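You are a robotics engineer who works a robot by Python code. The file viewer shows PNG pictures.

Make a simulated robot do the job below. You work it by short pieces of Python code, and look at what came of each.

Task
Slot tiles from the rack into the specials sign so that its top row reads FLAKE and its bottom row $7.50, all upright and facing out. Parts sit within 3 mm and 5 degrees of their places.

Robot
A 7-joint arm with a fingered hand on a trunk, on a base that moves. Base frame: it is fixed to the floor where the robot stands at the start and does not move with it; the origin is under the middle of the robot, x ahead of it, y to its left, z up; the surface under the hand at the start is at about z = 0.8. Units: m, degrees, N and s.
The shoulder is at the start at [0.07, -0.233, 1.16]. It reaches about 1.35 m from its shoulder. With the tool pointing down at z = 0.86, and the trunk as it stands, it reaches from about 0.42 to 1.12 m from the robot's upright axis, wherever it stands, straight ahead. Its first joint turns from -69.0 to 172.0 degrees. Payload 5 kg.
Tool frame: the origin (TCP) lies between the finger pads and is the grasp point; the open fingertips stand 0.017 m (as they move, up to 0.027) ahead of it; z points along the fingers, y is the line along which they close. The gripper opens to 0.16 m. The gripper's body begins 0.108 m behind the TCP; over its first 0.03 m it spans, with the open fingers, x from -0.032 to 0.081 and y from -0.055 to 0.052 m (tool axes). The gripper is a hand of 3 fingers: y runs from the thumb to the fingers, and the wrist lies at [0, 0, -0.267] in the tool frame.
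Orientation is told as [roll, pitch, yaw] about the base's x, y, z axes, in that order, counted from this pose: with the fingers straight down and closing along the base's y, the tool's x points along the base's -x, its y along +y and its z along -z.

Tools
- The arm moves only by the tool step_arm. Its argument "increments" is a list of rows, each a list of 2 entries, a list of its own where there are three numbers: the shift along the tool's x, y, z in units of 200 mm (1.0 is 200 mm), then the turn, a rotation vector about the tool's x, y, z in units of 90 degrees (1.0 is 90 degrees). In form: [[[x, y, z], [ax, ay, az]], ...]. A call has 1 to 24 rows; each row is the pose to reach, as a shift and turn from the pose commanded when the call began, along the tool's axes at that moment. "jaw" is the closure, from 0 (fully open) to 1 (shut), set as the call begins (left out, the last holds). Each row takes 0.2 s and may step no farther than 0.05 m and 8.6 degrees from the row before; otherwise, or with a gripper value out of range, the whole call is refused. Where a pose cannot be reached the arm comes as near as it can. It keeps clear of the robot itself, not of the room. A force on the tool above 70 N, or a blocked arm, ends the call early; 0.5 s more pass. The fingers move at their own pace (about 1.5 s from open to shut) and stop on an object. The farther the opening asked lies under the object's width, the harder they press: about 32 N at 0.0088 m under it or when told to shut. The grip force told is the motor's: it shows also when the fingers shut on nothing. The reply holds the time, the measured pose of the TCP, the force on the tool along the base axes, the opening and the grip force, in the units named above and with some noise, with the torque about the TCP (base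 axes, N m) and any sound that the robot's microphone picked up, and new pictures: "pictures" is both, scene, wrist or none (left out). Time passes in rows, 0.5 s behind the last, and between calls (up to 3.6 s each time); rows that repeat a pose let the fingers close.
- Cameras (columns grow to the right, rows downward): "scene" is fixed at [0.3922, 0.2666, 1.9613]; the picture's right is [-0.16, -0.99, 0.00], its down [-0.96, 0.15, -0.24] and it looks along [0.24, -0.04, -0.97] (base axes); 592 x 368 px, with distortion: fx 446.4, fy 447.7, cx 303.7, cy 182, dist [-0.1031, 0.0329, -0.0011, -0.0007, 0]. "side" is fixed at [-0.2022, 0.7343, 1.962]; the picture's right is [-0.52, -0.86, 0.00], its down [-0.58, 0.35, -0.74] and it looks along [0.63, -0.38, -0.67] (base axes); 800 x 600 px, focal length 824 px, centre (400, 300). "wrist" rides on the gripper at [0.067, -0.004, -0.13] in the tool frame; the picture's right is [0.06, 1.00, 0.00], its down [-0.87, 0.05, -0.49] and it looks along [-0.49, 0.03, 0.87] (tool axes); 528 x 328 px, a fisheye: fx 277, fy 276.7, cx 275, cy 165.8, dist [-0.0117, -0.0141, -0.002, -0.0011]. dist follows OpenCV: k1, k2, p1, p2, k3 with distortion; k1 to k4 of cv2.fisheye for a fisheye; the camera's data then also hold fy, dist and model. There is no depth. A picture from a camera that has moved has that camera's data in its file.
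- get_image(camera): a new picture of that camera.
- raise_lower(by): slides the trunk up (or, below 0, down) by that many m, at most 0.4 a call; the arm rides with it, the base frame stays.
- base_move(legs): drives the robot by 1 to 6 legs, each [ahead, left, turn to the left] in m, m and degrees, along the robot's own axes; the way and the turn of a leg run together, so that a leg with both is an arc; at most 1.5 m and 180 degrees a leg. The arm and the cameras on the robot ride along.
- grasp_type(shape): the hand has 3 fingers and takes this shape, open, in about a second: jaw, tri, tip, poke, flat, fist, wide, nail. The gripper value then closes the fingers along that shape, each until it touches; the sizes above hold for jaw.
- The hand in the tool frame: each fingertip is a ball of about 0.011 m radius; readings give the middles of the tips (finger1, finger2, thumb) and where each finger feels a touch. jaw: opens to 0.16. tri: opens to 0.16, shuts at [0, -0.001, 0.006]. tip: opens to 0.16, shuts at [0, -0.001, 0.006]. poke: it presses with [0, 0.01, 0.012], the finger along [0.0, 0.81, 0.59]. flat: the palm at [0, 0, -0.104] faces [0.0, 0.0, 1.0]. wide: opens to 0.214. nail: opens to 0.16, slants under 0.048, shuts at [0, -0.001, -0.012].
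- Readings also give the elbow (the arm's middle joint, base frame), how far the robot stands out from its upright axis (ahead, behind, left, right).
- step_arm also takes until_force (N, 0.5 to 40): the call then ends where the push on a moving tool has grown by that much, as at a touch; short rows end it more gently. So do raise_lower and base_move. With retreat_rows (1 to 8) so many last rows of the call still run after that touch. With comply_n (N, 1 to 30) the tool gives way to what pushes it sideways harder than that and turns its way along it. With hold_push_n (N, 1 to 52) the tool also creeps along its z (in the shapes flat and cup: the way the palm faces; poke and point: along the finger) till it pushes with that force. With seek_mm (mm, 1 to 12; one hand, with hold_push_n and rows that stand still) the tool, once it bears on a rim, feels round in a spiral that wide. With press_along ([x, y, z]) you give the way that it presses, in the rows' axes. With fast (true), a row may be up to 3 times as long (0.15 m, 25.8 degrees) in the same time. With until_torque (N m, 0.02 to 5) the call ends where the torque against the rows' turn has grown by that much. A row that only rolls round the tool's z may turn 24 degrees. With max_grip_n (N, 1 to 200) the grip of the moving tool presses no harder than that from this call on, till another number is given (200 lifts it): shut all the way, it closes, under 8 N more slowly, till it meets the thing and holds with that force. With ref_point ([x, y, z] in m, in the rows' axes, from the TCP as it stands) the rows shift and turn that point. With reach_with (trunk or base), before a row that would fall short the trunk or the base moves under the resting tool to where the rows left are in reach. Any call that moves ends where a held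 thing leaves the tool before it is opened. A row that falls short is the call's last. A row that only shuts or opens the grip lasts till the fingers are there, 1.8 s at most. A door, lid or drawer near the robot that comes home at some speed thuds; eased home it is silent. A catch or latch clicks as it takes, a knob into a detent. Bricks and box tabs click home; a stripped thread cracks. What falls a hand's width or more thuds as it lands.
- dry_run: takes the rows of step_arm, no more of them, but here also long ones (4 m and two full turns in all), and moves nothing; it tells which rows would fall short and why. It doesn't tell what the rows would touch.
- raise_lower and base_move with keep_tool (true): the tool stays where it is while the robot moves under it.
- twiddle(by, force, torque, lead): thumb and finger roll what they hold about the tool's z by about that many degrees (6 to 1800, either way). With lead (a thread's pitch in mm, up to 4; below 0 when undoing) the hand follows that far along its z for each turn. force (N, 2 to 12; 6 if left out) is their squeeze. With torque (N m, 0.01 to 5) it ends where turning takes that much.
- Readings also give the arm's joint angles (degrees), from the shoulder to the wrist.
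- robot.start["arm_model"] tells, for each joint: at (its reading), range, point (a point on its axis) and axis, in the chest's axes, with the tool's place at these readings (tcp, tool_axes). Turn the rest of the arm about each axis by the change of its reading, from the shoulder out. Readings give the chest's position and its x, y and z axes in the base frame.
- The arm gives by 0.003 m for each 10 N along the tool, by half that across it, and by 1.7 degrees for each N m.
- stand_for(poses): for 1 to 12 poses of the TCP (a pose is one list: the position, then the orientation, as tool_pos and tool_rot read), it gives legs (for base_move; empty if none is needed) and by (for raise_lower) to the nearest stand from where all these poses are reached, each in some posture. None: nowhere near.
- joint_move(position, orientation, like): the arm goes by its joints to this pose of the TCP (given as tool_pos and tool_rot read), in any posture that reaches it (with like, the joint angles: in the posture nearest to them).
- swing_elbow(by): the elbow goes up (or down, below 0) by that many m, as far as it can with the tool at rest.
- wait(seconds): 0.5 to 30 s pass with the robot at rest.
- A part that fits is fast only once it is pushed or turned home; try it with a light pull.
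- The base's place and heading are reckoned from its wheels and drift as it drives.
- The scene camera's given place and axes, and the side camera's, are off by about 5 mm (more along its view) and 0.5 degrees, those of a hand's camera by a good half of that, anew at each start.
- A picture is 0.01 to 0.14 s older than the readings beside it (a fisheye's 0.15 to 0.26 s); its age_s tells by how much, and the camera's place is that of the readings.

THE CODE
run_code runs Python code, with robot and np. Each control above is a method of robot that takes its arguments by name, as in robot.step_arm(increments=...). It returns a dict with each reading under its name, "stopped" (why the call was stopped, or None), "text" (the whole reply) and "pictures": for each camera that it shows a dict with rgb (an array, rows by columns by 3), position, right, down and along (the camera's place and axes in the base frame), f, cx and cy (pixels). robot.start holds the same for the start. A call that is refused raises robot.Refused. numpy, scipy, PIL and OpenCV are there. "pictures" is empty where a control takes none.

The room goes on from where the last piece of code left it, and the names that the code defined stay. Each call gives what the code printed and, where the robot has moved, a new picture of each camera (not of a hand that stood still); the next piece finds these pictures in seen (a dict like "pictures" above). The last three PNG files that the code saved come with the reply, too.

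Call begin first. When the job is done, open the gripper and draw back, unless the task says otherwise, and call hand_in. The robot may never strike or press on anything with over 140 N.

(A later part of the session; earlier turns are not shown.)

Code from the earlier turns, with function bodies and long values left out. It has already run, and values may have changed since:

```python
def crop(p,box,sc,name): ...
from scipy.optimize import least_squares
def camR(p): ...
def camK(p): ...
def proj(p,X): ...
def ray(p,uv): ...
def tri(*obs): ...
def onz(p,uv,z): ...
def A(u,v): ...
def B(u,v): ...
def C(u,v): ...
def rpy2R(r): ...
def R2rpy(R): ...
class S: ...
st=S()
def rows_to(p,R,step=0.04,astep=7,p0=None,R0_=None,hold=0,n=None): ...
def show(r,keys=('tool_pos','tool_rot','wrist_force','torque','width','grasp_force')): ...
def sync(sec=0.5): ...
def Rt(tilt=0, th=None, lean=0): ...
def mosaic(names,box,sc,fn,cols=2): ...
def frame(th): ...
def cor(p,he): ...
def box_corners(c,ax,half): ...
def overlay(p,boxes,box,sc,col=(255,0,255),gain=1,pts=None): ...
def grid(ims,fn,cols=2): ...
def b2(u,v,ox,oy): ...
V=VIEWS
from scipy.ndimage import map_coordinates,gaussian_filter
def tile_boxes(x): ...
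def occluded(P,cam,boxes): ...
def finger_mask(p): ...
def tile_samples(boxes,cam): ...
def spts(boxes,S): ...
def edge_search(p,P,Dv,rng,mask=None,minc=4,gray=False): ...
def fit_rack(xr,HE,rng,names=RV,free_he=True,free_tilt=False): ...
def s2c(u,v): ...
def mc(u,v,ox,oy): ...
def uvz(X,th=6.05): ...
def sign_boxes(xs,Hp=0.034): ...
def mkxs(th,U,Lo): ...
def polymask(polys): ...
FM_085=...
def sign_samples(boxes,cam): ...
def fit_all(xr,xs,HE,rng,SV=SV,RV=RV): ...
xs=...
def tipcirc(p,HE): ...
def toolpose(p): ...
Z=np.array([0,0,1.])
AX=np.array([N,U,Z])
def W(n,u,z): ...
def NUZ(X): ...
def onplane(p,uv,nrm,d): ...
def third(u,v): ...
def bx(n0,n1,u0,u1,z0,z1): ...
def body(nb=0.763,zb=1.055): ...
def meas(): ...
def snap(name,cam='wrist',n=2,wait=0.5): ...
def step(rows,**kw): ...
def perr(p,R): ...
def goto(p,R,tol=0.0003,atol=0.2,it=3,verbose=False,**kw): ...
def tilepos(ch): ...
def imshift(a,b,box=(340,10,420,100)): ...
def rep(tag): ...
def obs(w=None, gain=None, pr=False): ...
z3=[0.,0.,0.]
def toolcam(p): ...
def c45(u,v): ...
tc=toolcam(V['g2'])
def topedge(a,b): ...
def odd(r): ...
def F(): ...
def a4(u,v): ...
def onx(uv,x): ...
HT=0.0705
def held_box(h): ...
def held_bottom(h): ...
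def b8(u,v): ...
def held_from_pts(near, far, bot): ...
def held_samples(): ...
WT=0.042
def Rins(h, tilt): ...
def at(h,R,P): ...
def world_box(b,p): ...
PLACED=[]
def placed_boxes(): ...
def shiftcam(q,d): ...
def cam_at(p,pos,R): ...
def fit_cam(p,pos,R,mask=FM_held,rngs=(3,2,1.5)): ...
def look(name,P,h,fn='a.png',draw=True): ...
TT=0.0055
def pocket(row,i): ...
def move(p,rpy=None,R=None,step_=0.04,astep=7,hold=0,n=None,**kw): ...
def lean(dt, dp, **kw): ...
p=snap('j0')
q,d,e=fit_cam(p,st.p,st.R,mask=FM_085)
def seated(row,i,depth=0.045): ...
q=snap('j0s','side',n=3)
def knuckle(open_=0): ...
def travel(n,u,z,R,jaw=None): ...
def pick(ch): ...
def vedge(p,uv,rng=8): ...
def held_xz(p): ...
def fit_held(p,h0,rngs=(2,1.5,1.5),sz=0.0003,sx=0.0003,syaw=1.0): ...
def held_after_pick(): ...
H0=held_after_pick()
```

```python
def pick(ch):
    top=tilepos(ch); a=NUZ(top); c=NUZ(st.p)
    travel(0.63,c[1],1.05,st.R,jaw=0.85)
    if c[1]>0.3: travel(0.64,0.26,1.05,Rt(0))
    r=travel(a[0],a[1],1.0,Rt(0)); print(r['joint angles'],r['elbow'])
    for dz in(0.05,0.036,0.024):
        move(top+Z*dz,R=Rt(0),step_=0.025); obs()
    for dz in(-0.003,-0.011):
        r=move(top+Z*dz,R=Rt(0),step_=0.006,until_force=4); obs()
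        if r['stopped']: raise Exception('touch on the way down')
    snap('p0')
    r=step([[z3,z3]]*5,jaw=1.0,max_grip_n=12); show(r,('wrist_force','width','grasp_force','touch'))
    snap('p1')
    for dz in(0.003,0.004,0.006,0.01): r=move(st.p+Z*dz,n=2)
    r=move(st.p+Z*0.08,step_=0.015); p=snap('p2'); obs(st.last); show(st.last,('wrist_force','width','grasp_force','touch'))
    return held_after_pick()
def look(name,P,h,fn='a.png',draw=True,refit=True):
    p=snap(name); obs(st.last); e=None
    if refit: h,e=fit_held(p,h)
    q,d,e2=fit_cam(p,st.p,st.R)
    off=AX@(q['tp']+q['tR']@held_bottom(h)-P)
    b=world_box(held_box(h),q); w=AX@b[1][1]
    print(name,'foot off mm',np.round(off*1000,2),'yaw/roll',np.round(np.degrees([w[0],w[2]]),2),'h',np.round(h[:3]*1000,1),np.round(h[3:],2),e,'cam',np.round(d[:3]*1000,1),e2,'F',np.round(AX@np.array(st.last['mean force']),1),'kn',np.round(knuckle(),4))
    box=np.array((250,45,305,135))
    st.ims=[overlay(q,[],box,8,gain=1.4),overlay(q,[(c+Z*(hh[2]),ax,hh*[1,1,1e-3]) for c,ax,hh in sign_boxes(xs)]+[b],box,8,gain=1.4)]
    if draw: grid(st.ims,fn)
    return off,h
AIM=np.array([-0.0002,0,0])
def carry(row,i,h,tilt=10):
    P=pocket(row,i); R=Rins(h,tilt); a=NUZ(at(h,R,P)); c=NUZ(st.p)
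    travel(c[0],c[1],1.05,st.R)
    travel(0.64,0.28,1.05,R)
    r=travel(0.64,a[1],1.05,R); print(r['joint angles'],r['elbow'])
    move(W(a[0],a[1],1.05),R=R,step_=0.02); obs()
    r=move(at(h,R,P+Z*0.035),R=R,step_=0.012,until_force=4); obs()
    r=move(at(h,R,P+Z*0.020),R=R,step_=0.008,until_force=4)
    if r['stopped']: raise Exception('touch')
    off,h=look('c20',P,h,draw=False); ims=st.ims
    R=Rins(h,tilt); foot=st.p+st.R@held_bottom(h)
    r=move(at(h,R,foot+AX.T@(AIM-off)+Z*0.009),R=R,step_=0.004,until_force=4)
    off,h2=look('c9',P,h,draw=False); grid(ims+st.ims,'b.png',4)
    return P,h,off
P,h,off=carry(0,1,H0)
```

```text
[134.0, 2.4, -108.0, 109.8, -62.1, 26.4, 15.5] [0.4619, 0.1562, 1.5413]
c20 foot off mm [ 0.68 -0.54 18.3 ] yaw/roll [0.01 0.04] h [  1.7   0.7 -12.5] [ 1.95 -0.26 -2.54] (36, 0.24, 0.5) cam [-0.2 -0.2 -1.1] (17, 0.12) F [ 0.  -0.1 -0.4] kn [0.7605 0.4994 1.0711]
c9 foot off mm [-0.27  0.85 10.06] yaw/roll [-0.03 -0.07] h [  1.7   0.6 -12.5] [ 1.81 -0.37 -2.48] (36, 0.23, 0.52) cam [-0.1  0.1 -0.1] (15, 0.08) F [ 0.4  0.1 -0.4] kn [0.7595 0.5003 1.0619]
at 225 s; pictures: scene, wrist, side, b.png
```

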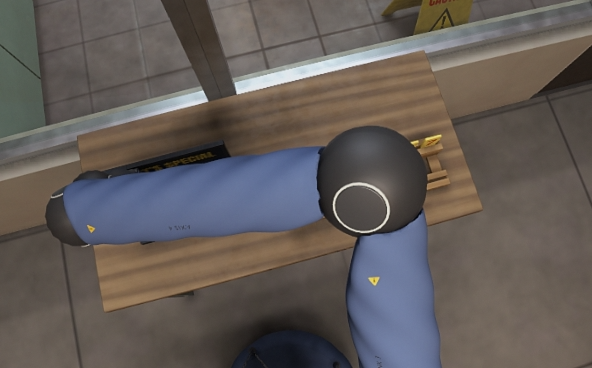

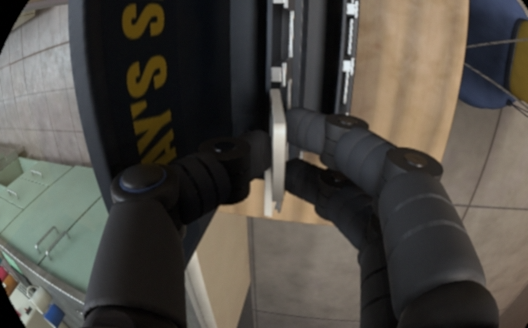

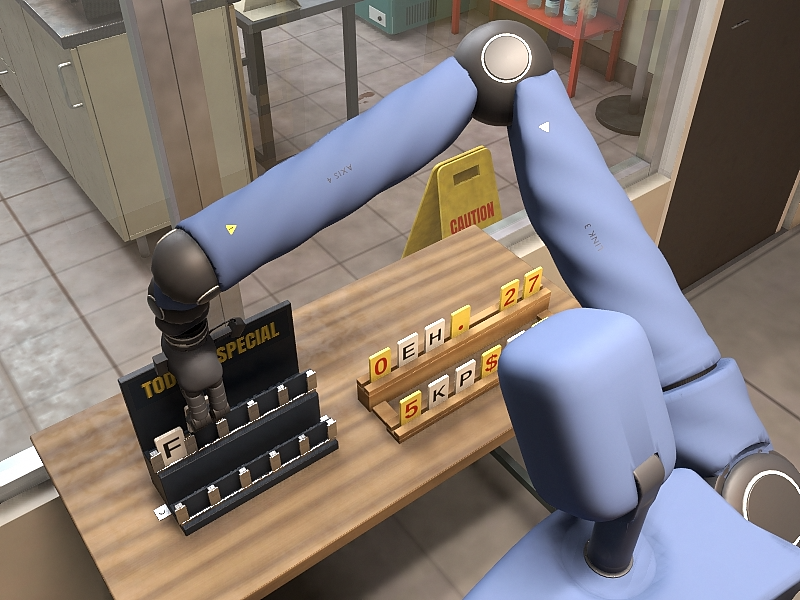

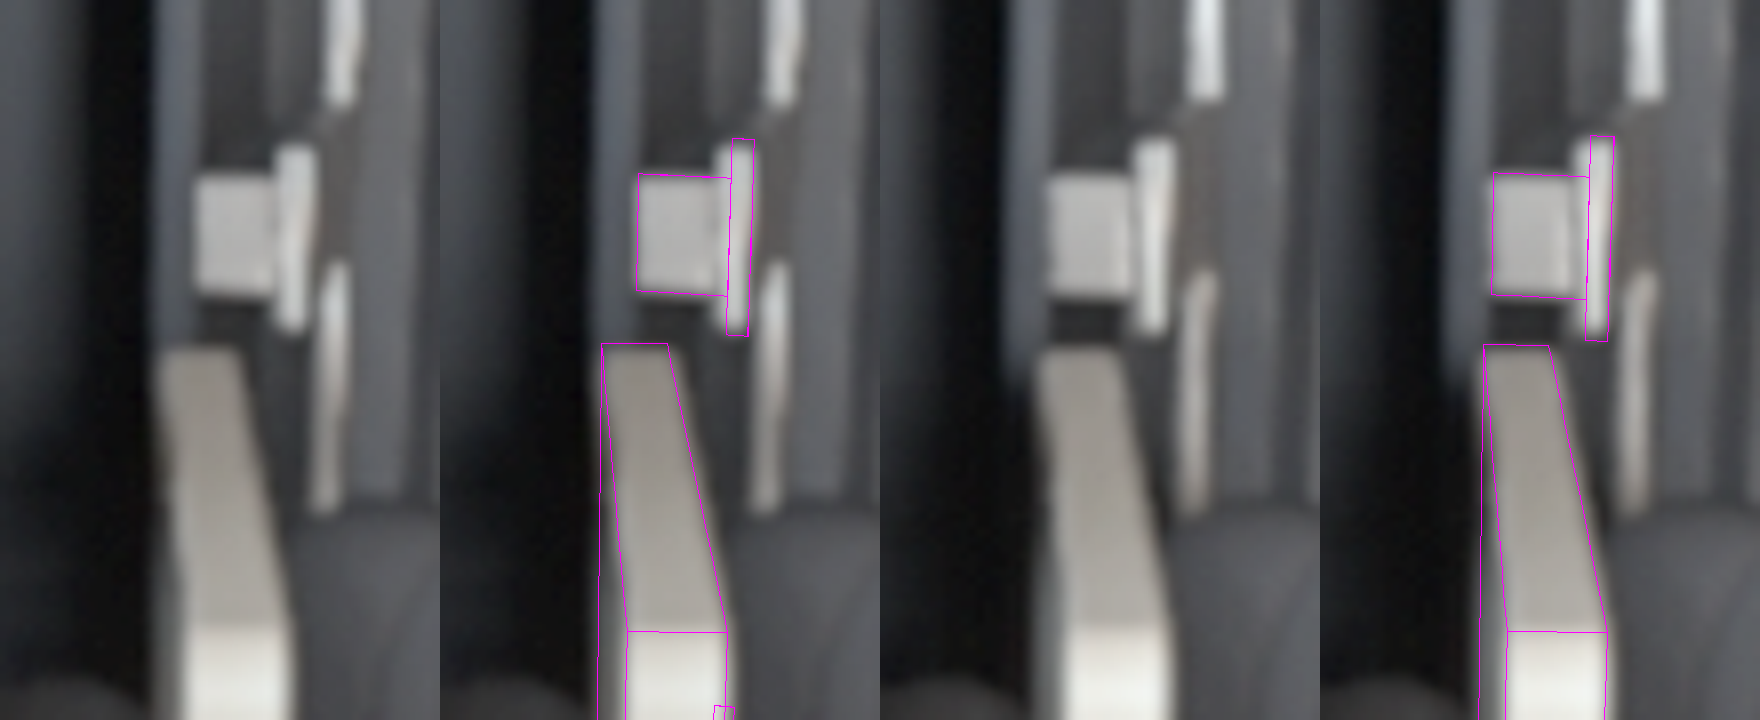

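```python
def enter(P,h,off):
    r=move(st.p+AX.T@(AIM-off)+Z*0.003,step_=0.003,until_force=3)
    off,_=look('e3',P,h,draw=False,refit=False); ims=st.ims
    d=AIM-off; d[:2]=np.clip(d[:2],-0.0015,0.0015)
    r=move(st.p+AX.T@d+W(0.0004,0,-0.005),step_=0.002,until_force=3)
    off,h2=look('e-5',P,h,draw=False); grid(ims+st.ims,'b.png',4)
    return off,r['stopped']
off,s_=enter(P,h,off)
```

```text
e3 foot off mm [-0.18 -0.69  2.33] yaw/roll [0.01 0.08] h [  1.7   0.7 -12.5] [ 1.95 -0.26 -2.54] None cam [-0.1 -0.3 -0.6] (16, 0.13) F [-0.2 -0.2 -0.1] kn [0.7597 0.4994 1.0546]
e-5 foot off mm [ 0.54 -0.59 -4.96] yaw/roll [0.35 0.18] h [  1.6   1.1 -12.6] [ 2.24 -0.24 -2.91] (37, 0.21, 0.45) cam [ 0.1 -0.7 -0.6] (14, 0.15) F [ 0.3 -0.1  0.1] kn [0.7601 0.4999 1.0472]
at 228 s; pictures: scene, wrist, side, b.png
```

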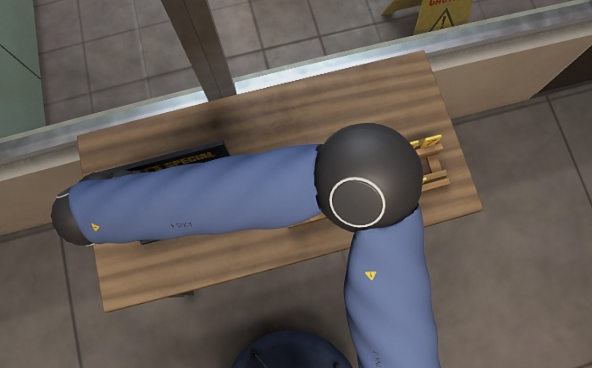

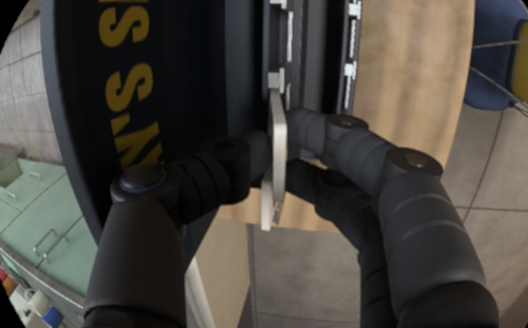

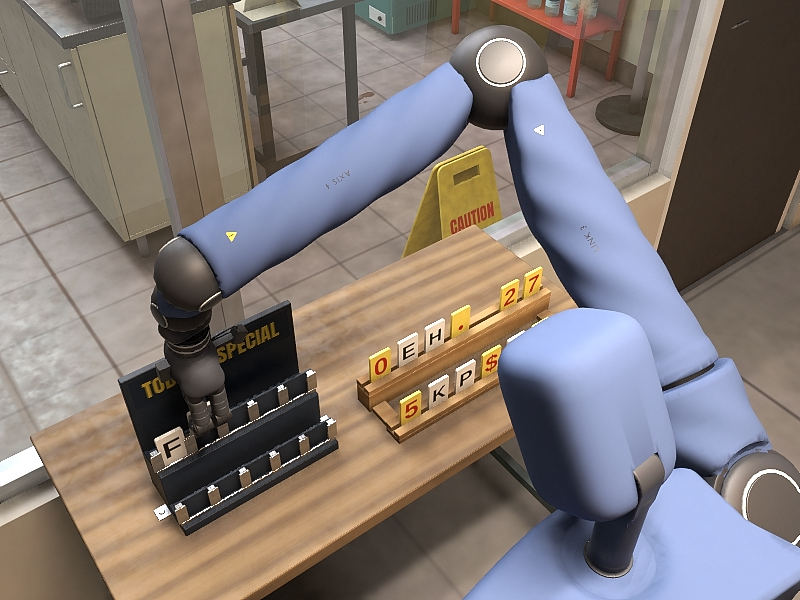

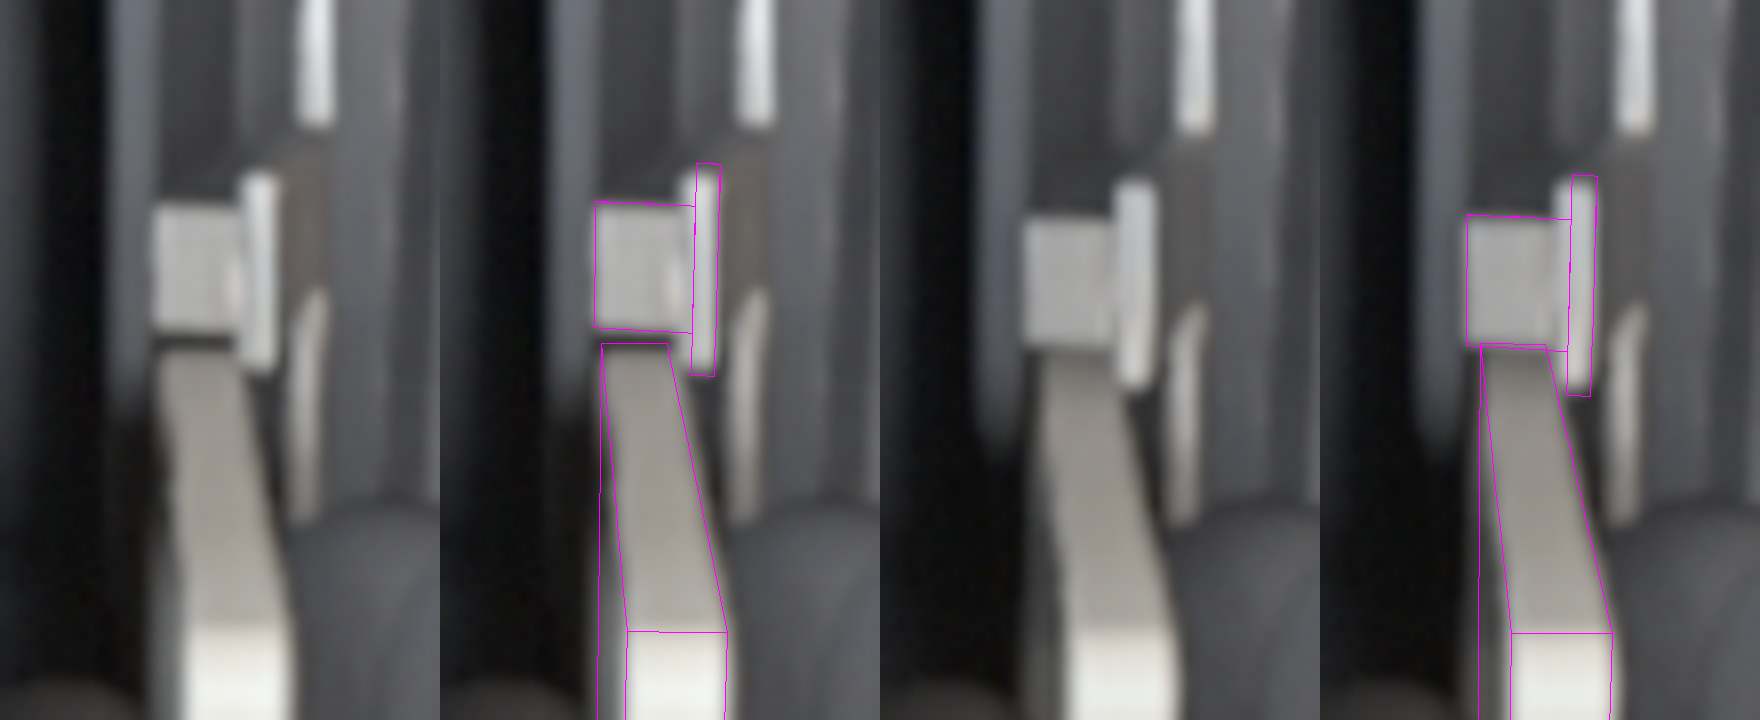

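```python
def finish(row,i):
    r=lean(3,W(0.002,0,-0.002),n=2,max_grip_n=6); print('F',AX@np.array(r['wrist_force']),r.get('touch'))
    r=lean(3.5,W(0.002,0,-0.003),n=3); p=snap('f0'); print('F',AX@np.array(st.last['mean force']),st.last.get('touch'),knuckle())
    r=lean(3,W(0.003,0,0),n=2,hold=1,jaw=0.92); p=snap('f1'); print('F',AX@np.array(st.last['mean force']),st.last.get('touch'),knuckle(0.004),odd(r))
    q,d,e=fit_cam(p,st.p,st.R)
    b=np.array((230,50,340,220))
    grid([overlay(V['f0'],[],b,5,gain=1.5),overlay(p,[],b,5,gain=1.5),overlay(q,[seated(row,i)],b,5,gain=1.5)],'a.png',3)
finish(0,1)
```

```text
F [ 0.0681 -1.2146  0.9   ] [[0.015, 0.0036, 0.0052], [-0.0163, 0.0045, 0.0058], [-0.001, -0.0035, 0.0052]]
F [-0.4739 -1.3866  2.35  ] [[0.0151, 0.0019, 0.0081], [-0.0167, 0.0032, 0.0075], [0.0009, -0.0045, 0.0048]] [0.7568 0.4999 1.0468]
F [-0.2813 -0.1804  0.01  ] None [0.76   0.4997 1.0499] []
at 232 s; pictures: scene, wrist, side, a.png
```

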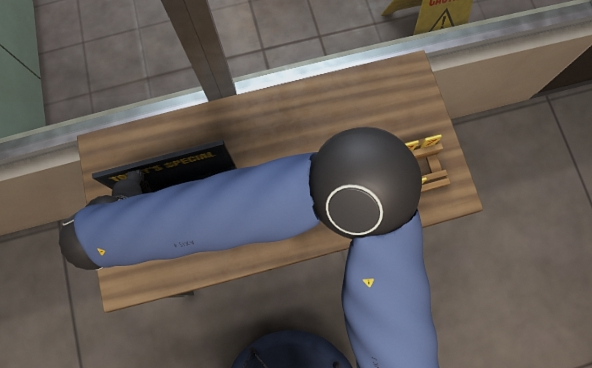

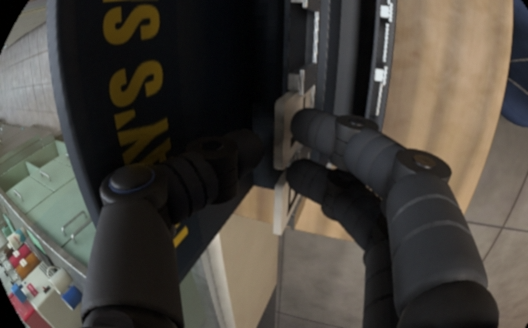

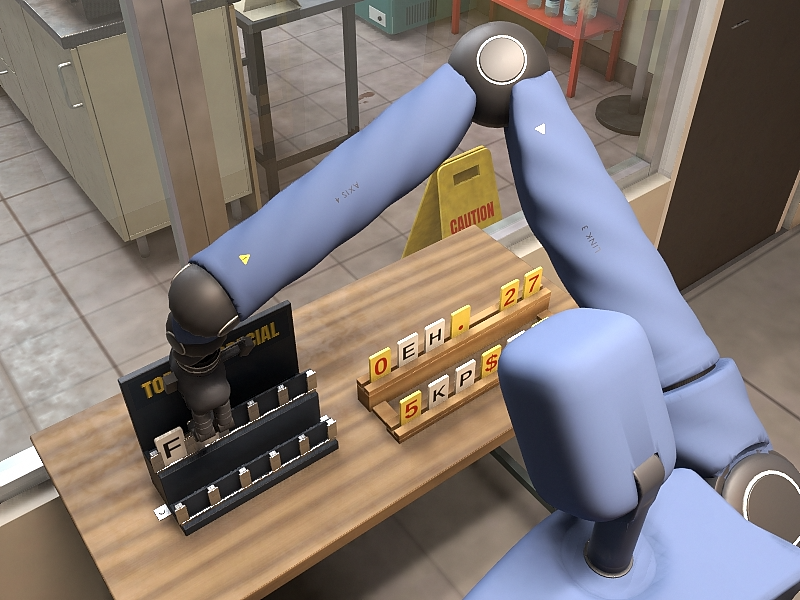

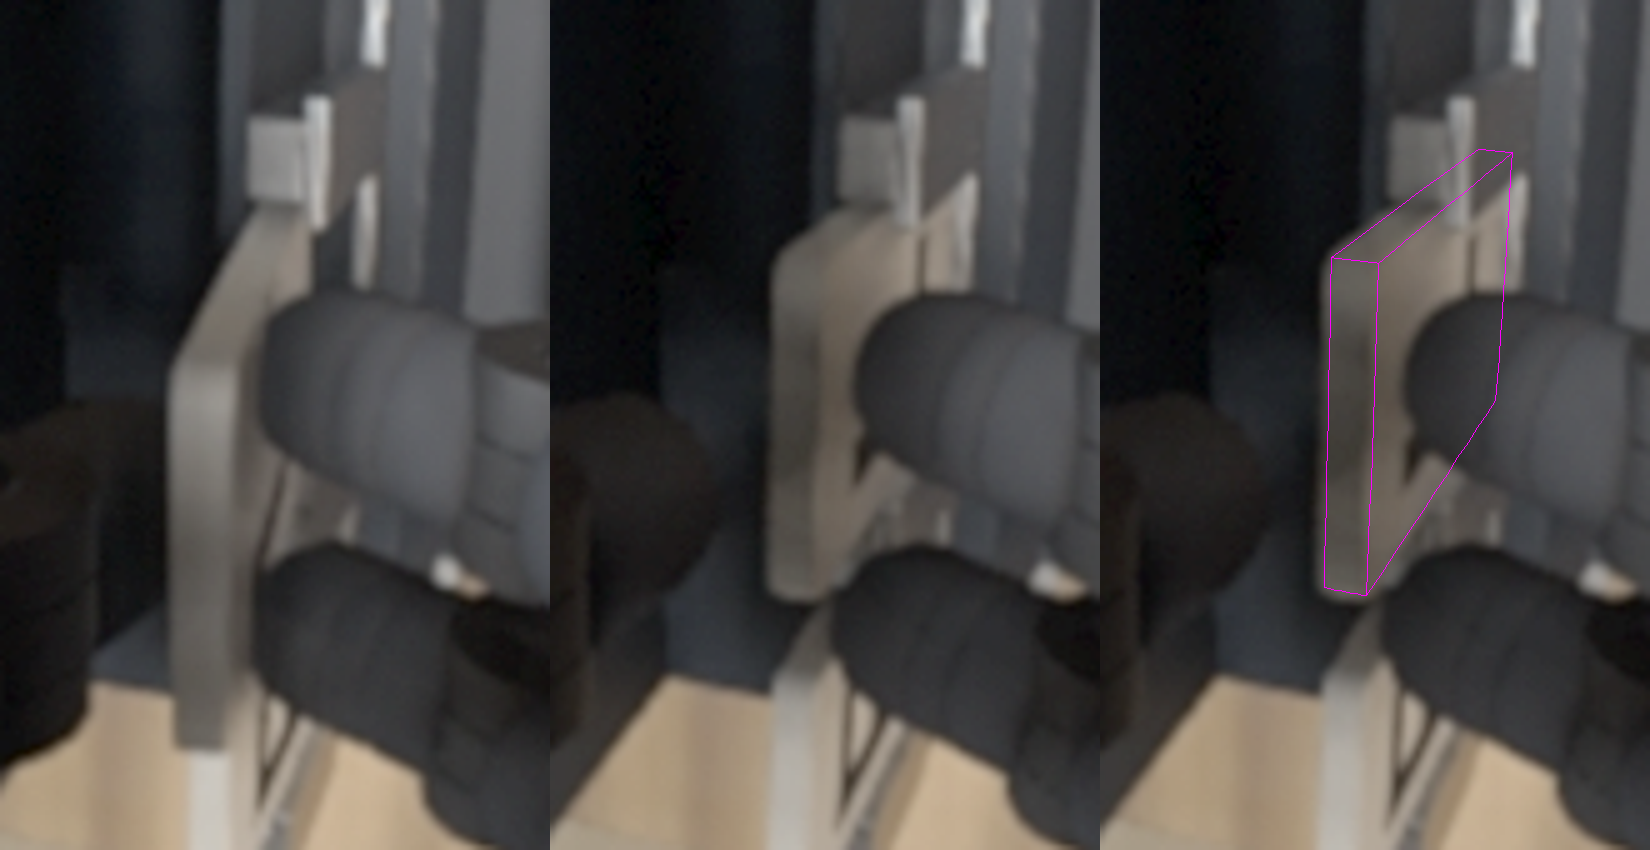

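```python
def retreat(row,i):
    PLACED.append((row,i)); obs()
    r=move(st.p+W(-0.001,0,0.03),step_=0.01,until_force=4)
    if r['stopped']: raise Exception('touch in retreat')
    move(st.p+W(-0.03,0,0.03),step_=0.02)
retreat(0,1)
H0=pick('A')
P,h,off=carry(0,2,H0)
```

```text
[144.3, 52.5, -137.9, 119.8, -74.0, 25.4, -38.2] [0.2865, -0.2875, 1.4376]
wrist_force=[-0.2, -1.2, -0.3] | width=0.001 | grasp_force=12.0 | touch=[[0.0148, 0.0029, 0.0069], [-0.0155, 0.0044, 0.0054], [0.0003, -0.0026, 0.0049]] 
wrist_force=[0.9, 0.1, -0.1] | width=0.0011 | grasp_force=12.2 | touch=[[0.0154, 0.0023, 0.0063], [-0.0154, 0.0042, 0.0062], [0.0, -0.0019, 0.0049]] 
xz [ 0.0016 -0.0119] [ 0.0012 -0.0114] [ 0.0015 -0.0116] edges [[123.1, 17.3], [201.1, 91.9], [123.6, 21.3], [201.1, 88.3], [123.1, 18.2], [200.8, 32.6]]
held [  1.3   1.3 -11.5] [ 1.61 -0.05 -2.7 ] [ 1.2 -0.7 59. ] (29, 0.29, -0.45)
[133.3, 8.3, -107.6, 114.1, -64.1, 24.8, 13.3] [0.467, 0.0987, 1.5347]
c20 foot off mm [ 1.38 -0.14 18.89] yaw/roll [-0.34  0.  ] h [  1.3   0.9 -11.5] [ 1.98 -0.07 -2.39] (32, 0.16, 0.43) cam [ 0.3  0.  -1. ] (17, 0.14) F [-0.1  0.1  0.4] kn [0.7603 0.4432 1.0727]
c9 foot off mm [0.78 0.66 9.34] yaw/roll [-0.19 -0.07] h [  1.3   0.9 -11.5] [ 2.14 -0.1  -2.13] (34, 0.27, 0.42) cam [ 0.7  0.3 -0.7] (15, 0.2) F [-0.3  0.1 -0.4] kn [0.759  0.4438 1.0627]
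at 273 s; pictures: scene, wrist, side, a.png, b.png
```

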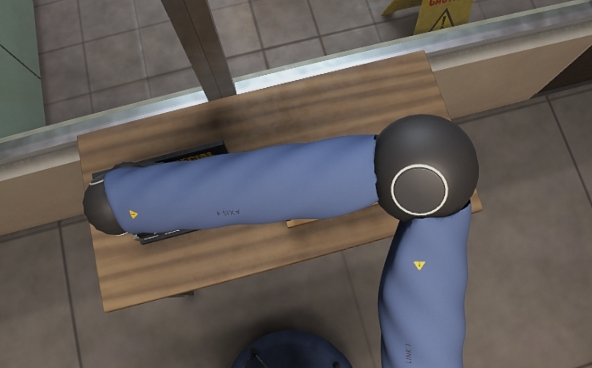

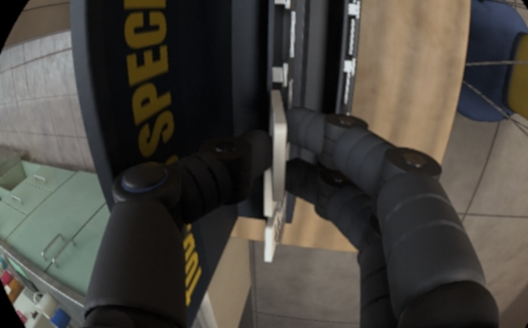

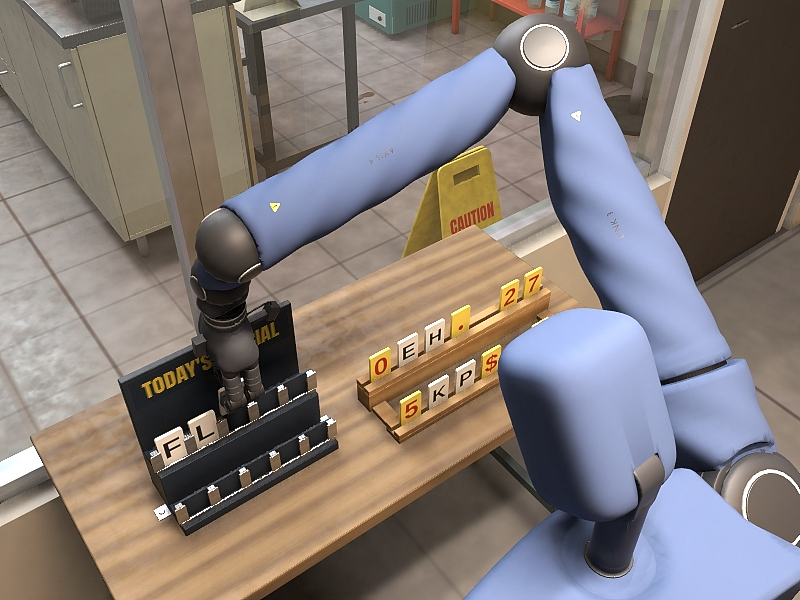

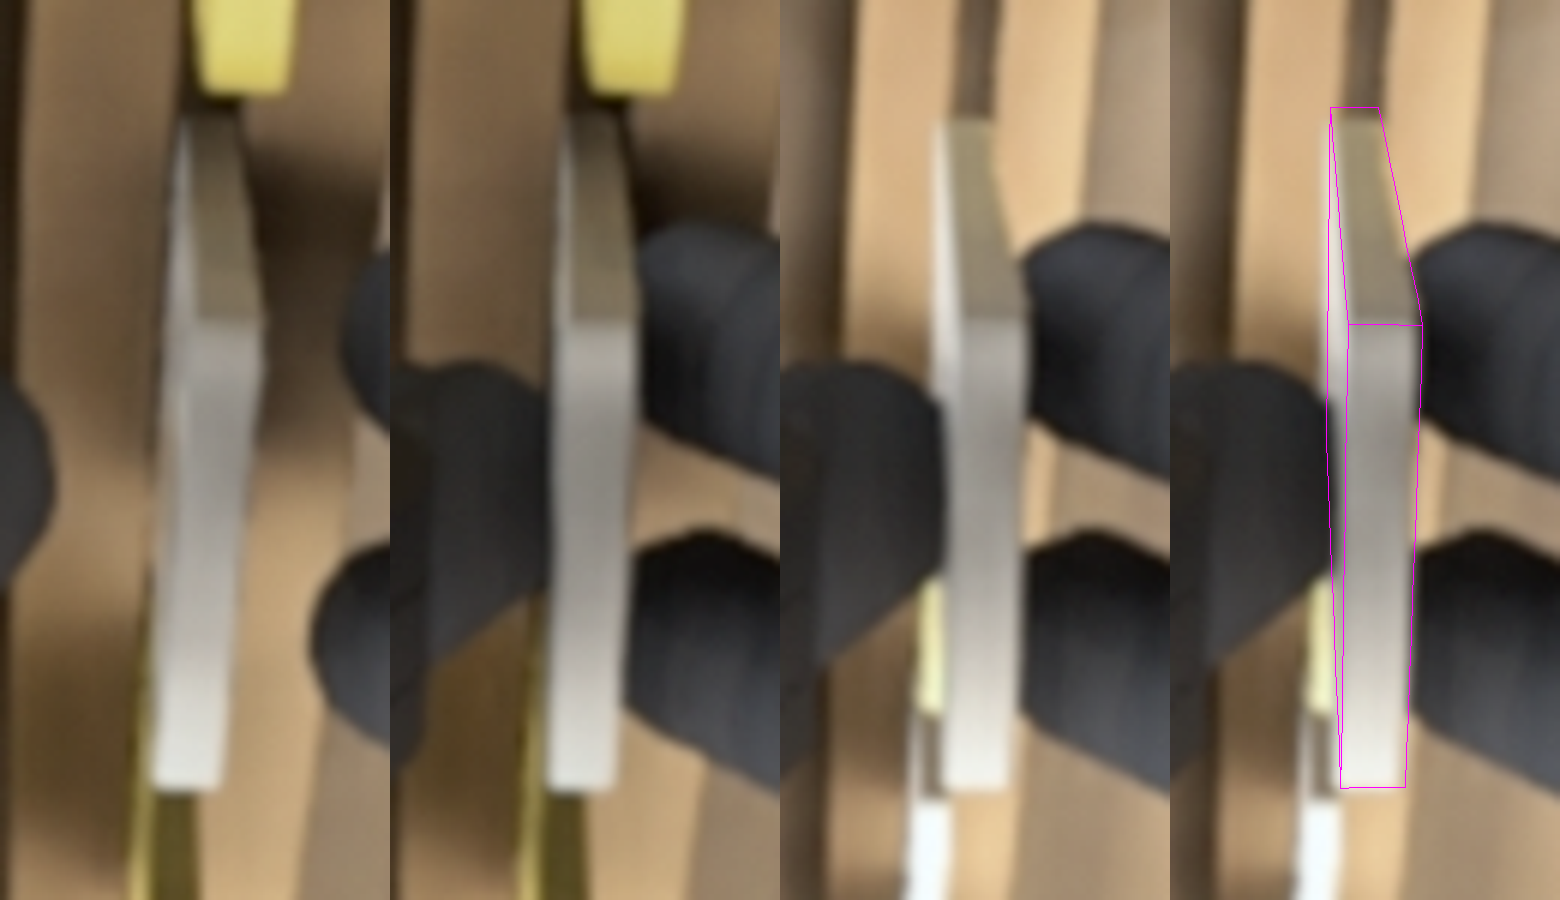

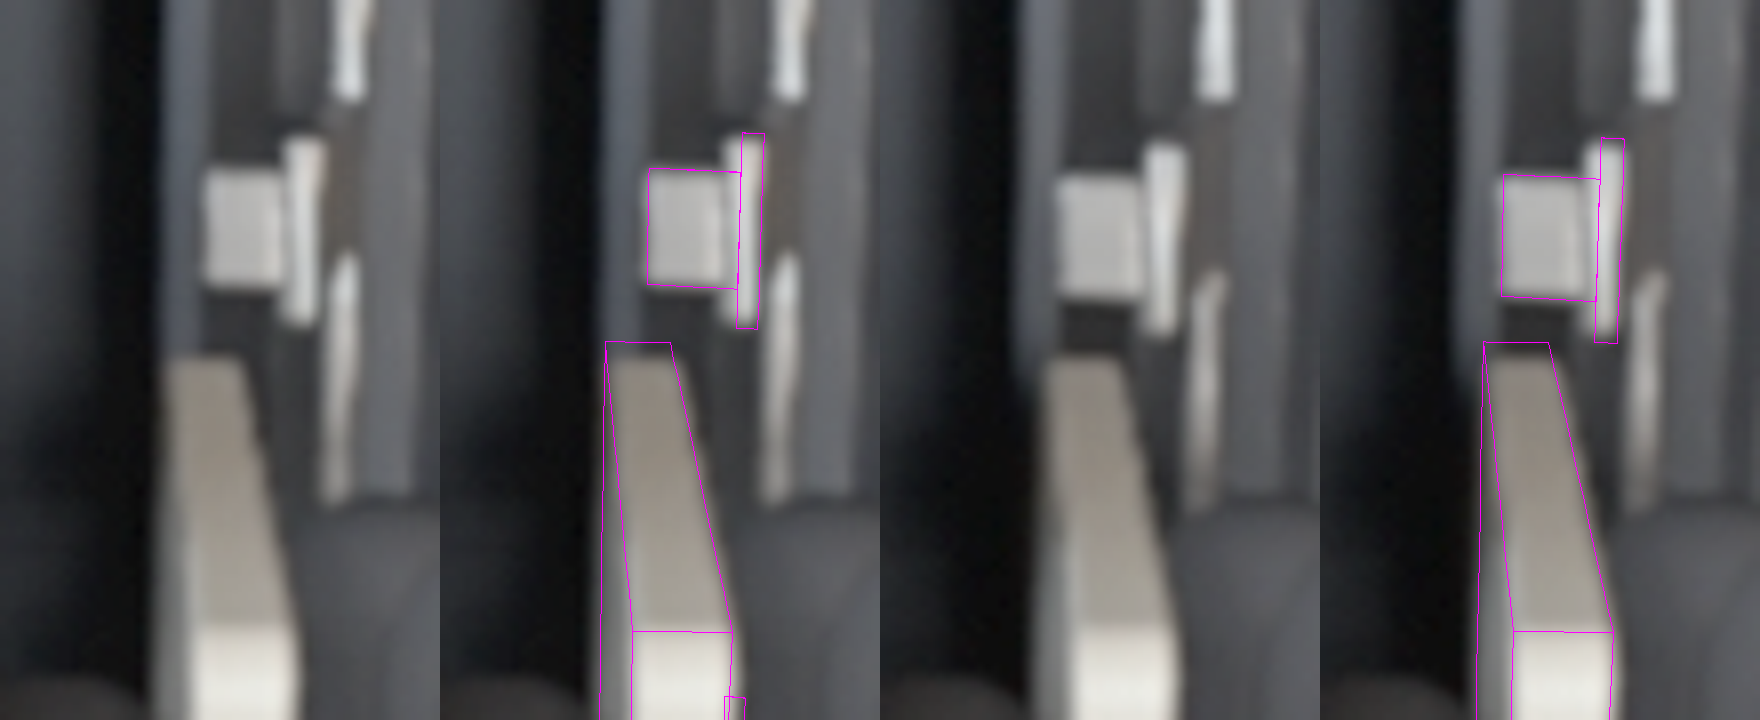

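```python
def foot_fix(p,h,rng=4):
    c,ax,hh=held_box(h); uv=proj(tc,h[:3]+ax[1]*(WT/2+0.0002)-ax[2]*HT)[0]
    g=p['rgb'].astype(float).mean(2); v=np.arange(uv[1]-rng-2,uv[1]+rng+2,0.1)
    prof=np.mean([map_coordinates(g,[v,np.full_like(v,uv[0]+du)],order=3) for du in(-1.5,0,1.5)],0)
    d=gaussian_filter(prof[20:]-prof[:-20],3,mode='nearest'); k=d.argmax(); vf=v[10:-10][k]
    def f(z):
        h2=h.copy(); h2[4]=z[0]; c,ax,hh=held_box(h2); return proj(tc,h2[:3]+ax[1]*(WT/2+0.0002)-ax[2]*HT)[0,1]-vf
    h=h.copy(); h[4]=least_squares(f,[h[4]]).x[0]; return h,d[k]
def look(name,P,h,fn='a.png',draw=True,refit=True,foot=False):
    p=snap(name); obs(st.last); e=None
    if refit:
        ry=h[4]; h,e=fit_held(p,h); h[4]=ry
    if foot: h,g=foot_fix(p,h); e=(e,round(float(g)))
    q,d,e2=fit_cam(p,st.p,st.R)
    off=AX@(q['tp']+q['tR']@held_bottom(h)-P)
    b=world_box(held_box(h),q); w=AX@b[1][1]
    print(name,'foot off mm',np.round(off*1000,2),'yaw/roll',np.round(np.degrees([w[0],w[2]]),2),'h',np.round(h[:3]*1000,1),np.round(h[3:],2),e,'cam',np.round(d[:3]*1000,1),e2,'F',np.round(AX@np.array(st.last['mean force']),1),'kn',np.round(knuckle(),4))
    box=np.array((250,45,305,135))
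    st.ims=[overlay(q,[],box,8,gain=1.4),overlay(q,[(c+Z*(hh[2]),ax,hh*[1,1,1e-3]) for c,ax,hh in sign_boxes(xs)]+[b],box,8,gain=1.4)]
    if draw: grid(st.ims,fn)
    return off,h
def carry(row,i,h,tilt=10):
    P=pocket(row,i); R=Rins(h,tilt); a=NUZ(at(h,R,P)); c=NUZ(st.p)
    travel(c[0],c[1],1.05,st.R)
    travel(0.64,0.28,1.05,R)
    r=travel(0.64,a[1],1.05,R); print(r['joint angles'],r['elbow'])
    move(W(a[0],a[1],1.05),R=R,step_=0.02); obs()
    r=move(at(h,R,P+Z*0.035),R=R,step_=0.012,until_force=4); obs()
    if r['stopped']: raise Exception('touch')
    r=move(at(h,R,P+Z*0.020),R=R,step_=0.008,until_force=4)
    if r['stopped']: raise Exception('touch')
    off,h=look('c20',P,h,draw=False,foot=True); ims=st.ims
    R=Rins(h,tilt); foot=st.p+st.R@held_bottom(h)
    r=move(at(h,R,foot+AX.T@(AIM-off)+Z*0.009),R=R,step_=0.004,until_force=4)
    off,h=look('c9',P,h,draw=False,foot=True); grid(ims+st.ims,'b.png',4)
    return P,h,off
off,h=look('c9',P,h,draw=False,foot=True); ims=st.ims
R=Rins(h,10); foot=st.p+st.R@held_bottom(h)
r=move(at(h,R,foot+AX.T@(AIM-off)+Z*0.007),R=R,n=2,until_force=4)
off,h=look('c7',P,h,draw=False,foot=True); grid(ims+st.ims,'a.png',4)
off,s_=enter(P,h,off)
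```

```text
c9 foot off mm [0.81 2.45 9.35] yaw/roll [ 0.12 -1.48] h [  1.4   0.9 -11.5] [ 2.13 -1.55 -2.14] ((34, 0.28, 0.42), 55) cam [ 0.6  0.2 -0.7] (15, 0.22) F [-0.2 -0.4  0.2] kn [0.7591 0.444  1.0626]
c7 foot off mm [-1.38 -0.23  6.17] yaw/roll [ 0.01 -0.02] h [  1.3   0.9 -11.5] [ 1.8  -1.55 -2.07] ((36, 0.17, 0.47), 68) cam [ 0.3  0.1 -1.1] (16, 0.15) F [ 0.3 -0.  -0. ] kn [0.7578 0.4444 1.06  ]
e3 foot off mm [-0.88 -0.73  3.58] yaw/roll [0.05 0.02] h [  1.3   0.9 -11.5] [ 1.8  -1.55 -2.07] None cam [-0.2 -0.4 -0.6] (16, 0.18) F [ 0.   0.1 -0.1] kn [0.759  0.4446 1.057 ]
e-5 foot off mm [ 1.08 -1.11 -4.57] yaw/roll [0.38 0.1 ] h [  1.3   1.1 -11.5] [ 2.39 -1.55 -2.42] (33, 0.17, 0.38) cam [ 0.4 -1.1 -0.4] (16, 0.19) F [ 0.2  0.9 -0.9] kn [0.7599 0.4448 1.0486]
at 278 s; pictures: scene, wrist, side, a.png, b.png
```

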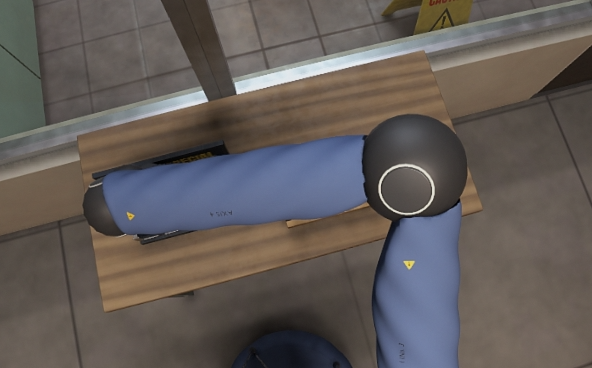

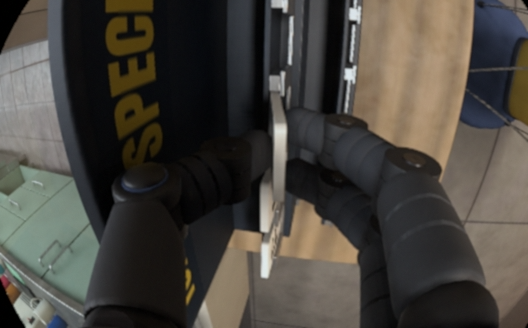

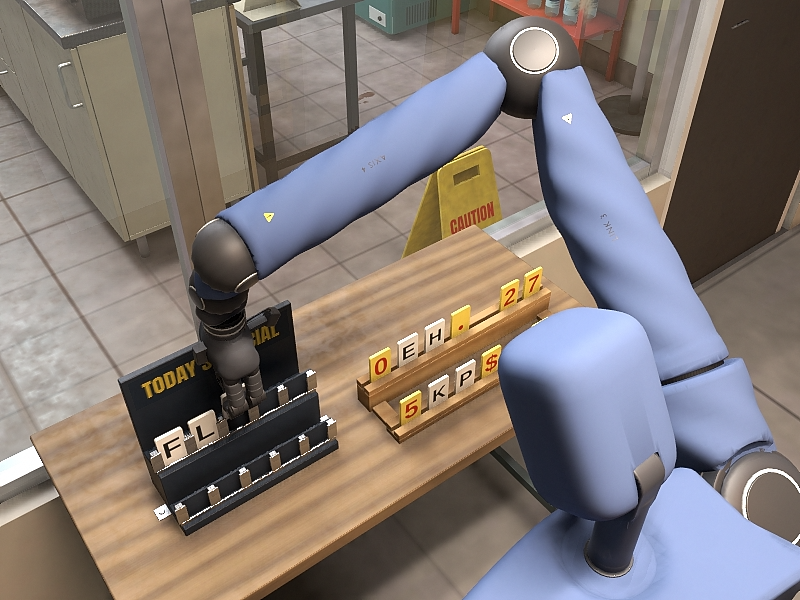

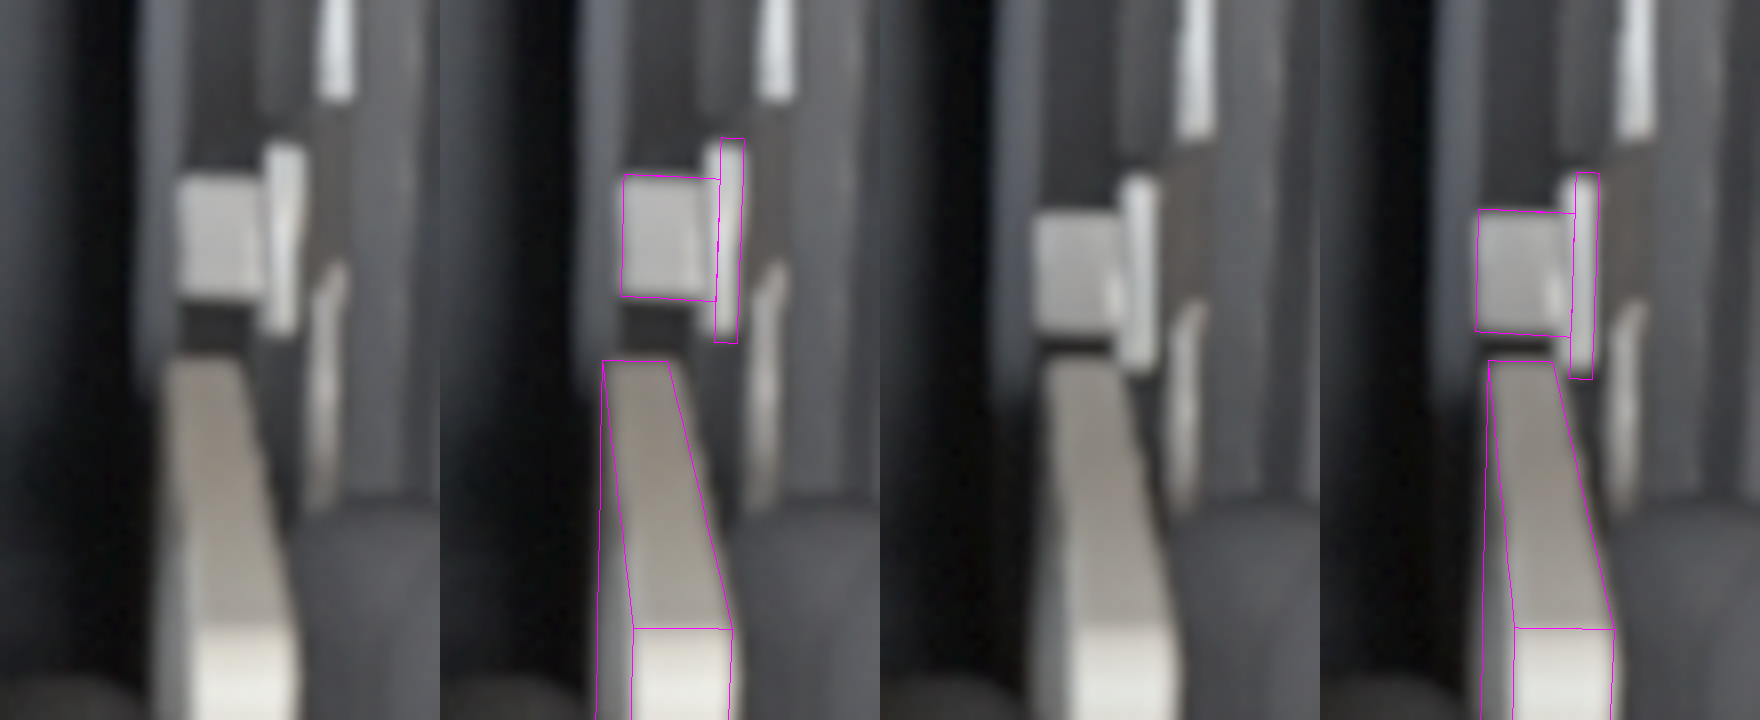

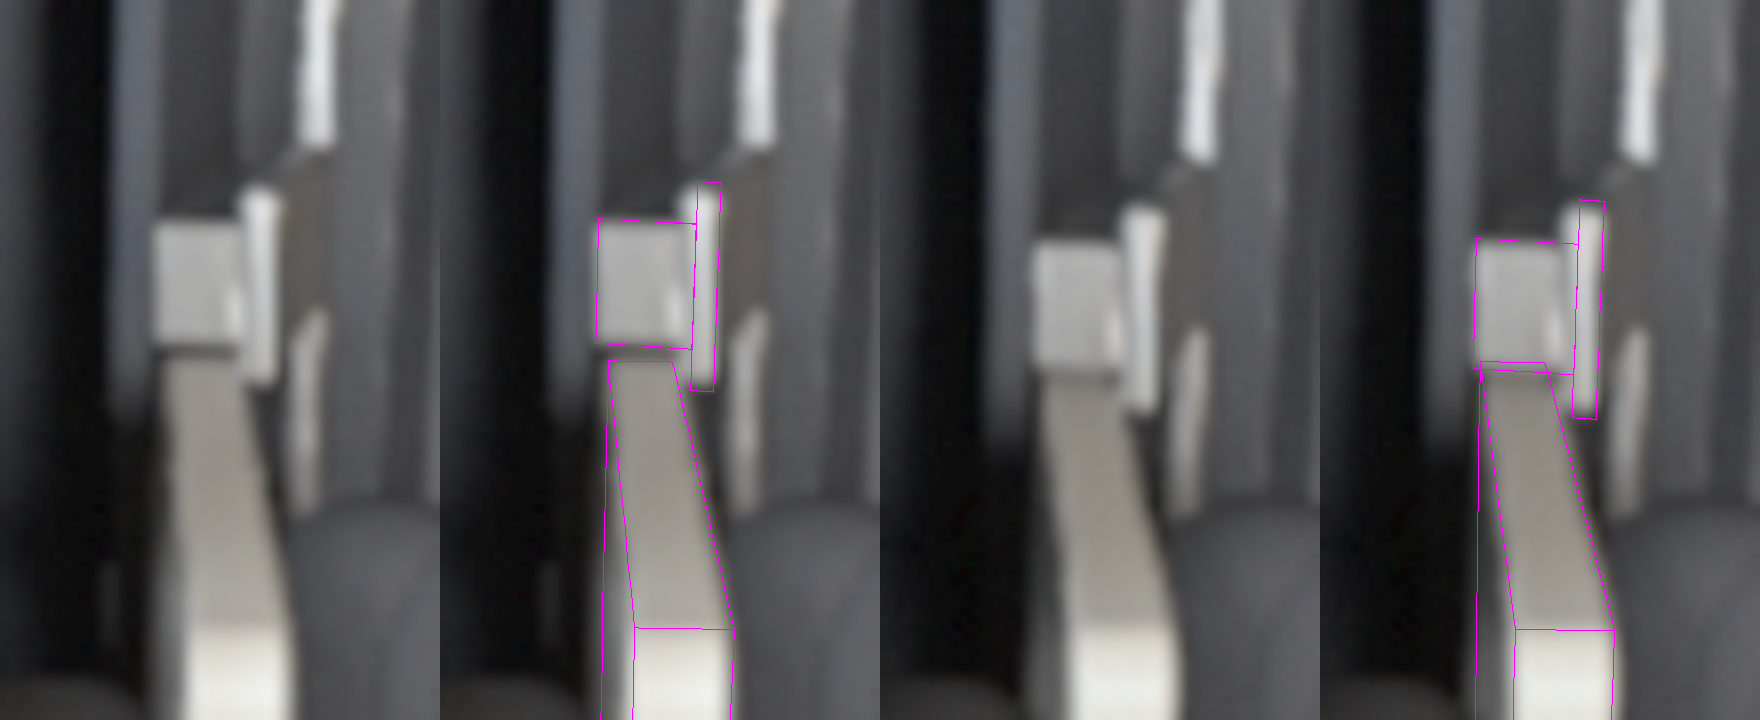

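```python
finish(0,2)
```

```text
F [ 0.0776 -0.2097  1.1   ] [[0.0144, 0.0018, 0.007], [-0.016, 0.0033, 0.0055], [0.0006, -0.0033, 0.0047]]
F [-0.7191  0.1392  0.29  ] [[0.0155, 0.0033, 0.0082], [-0.0146, 0.0043, 0.0069], [0.0005, -0.0034, 0.004]] [0.7565 0.4448 1.0481]
F [-0.5564 -0.1201 -0.07  ] None [0.7597 0.4447 1.0513] []
at 283 s; pictures: scene, wrist, side, a.png
```

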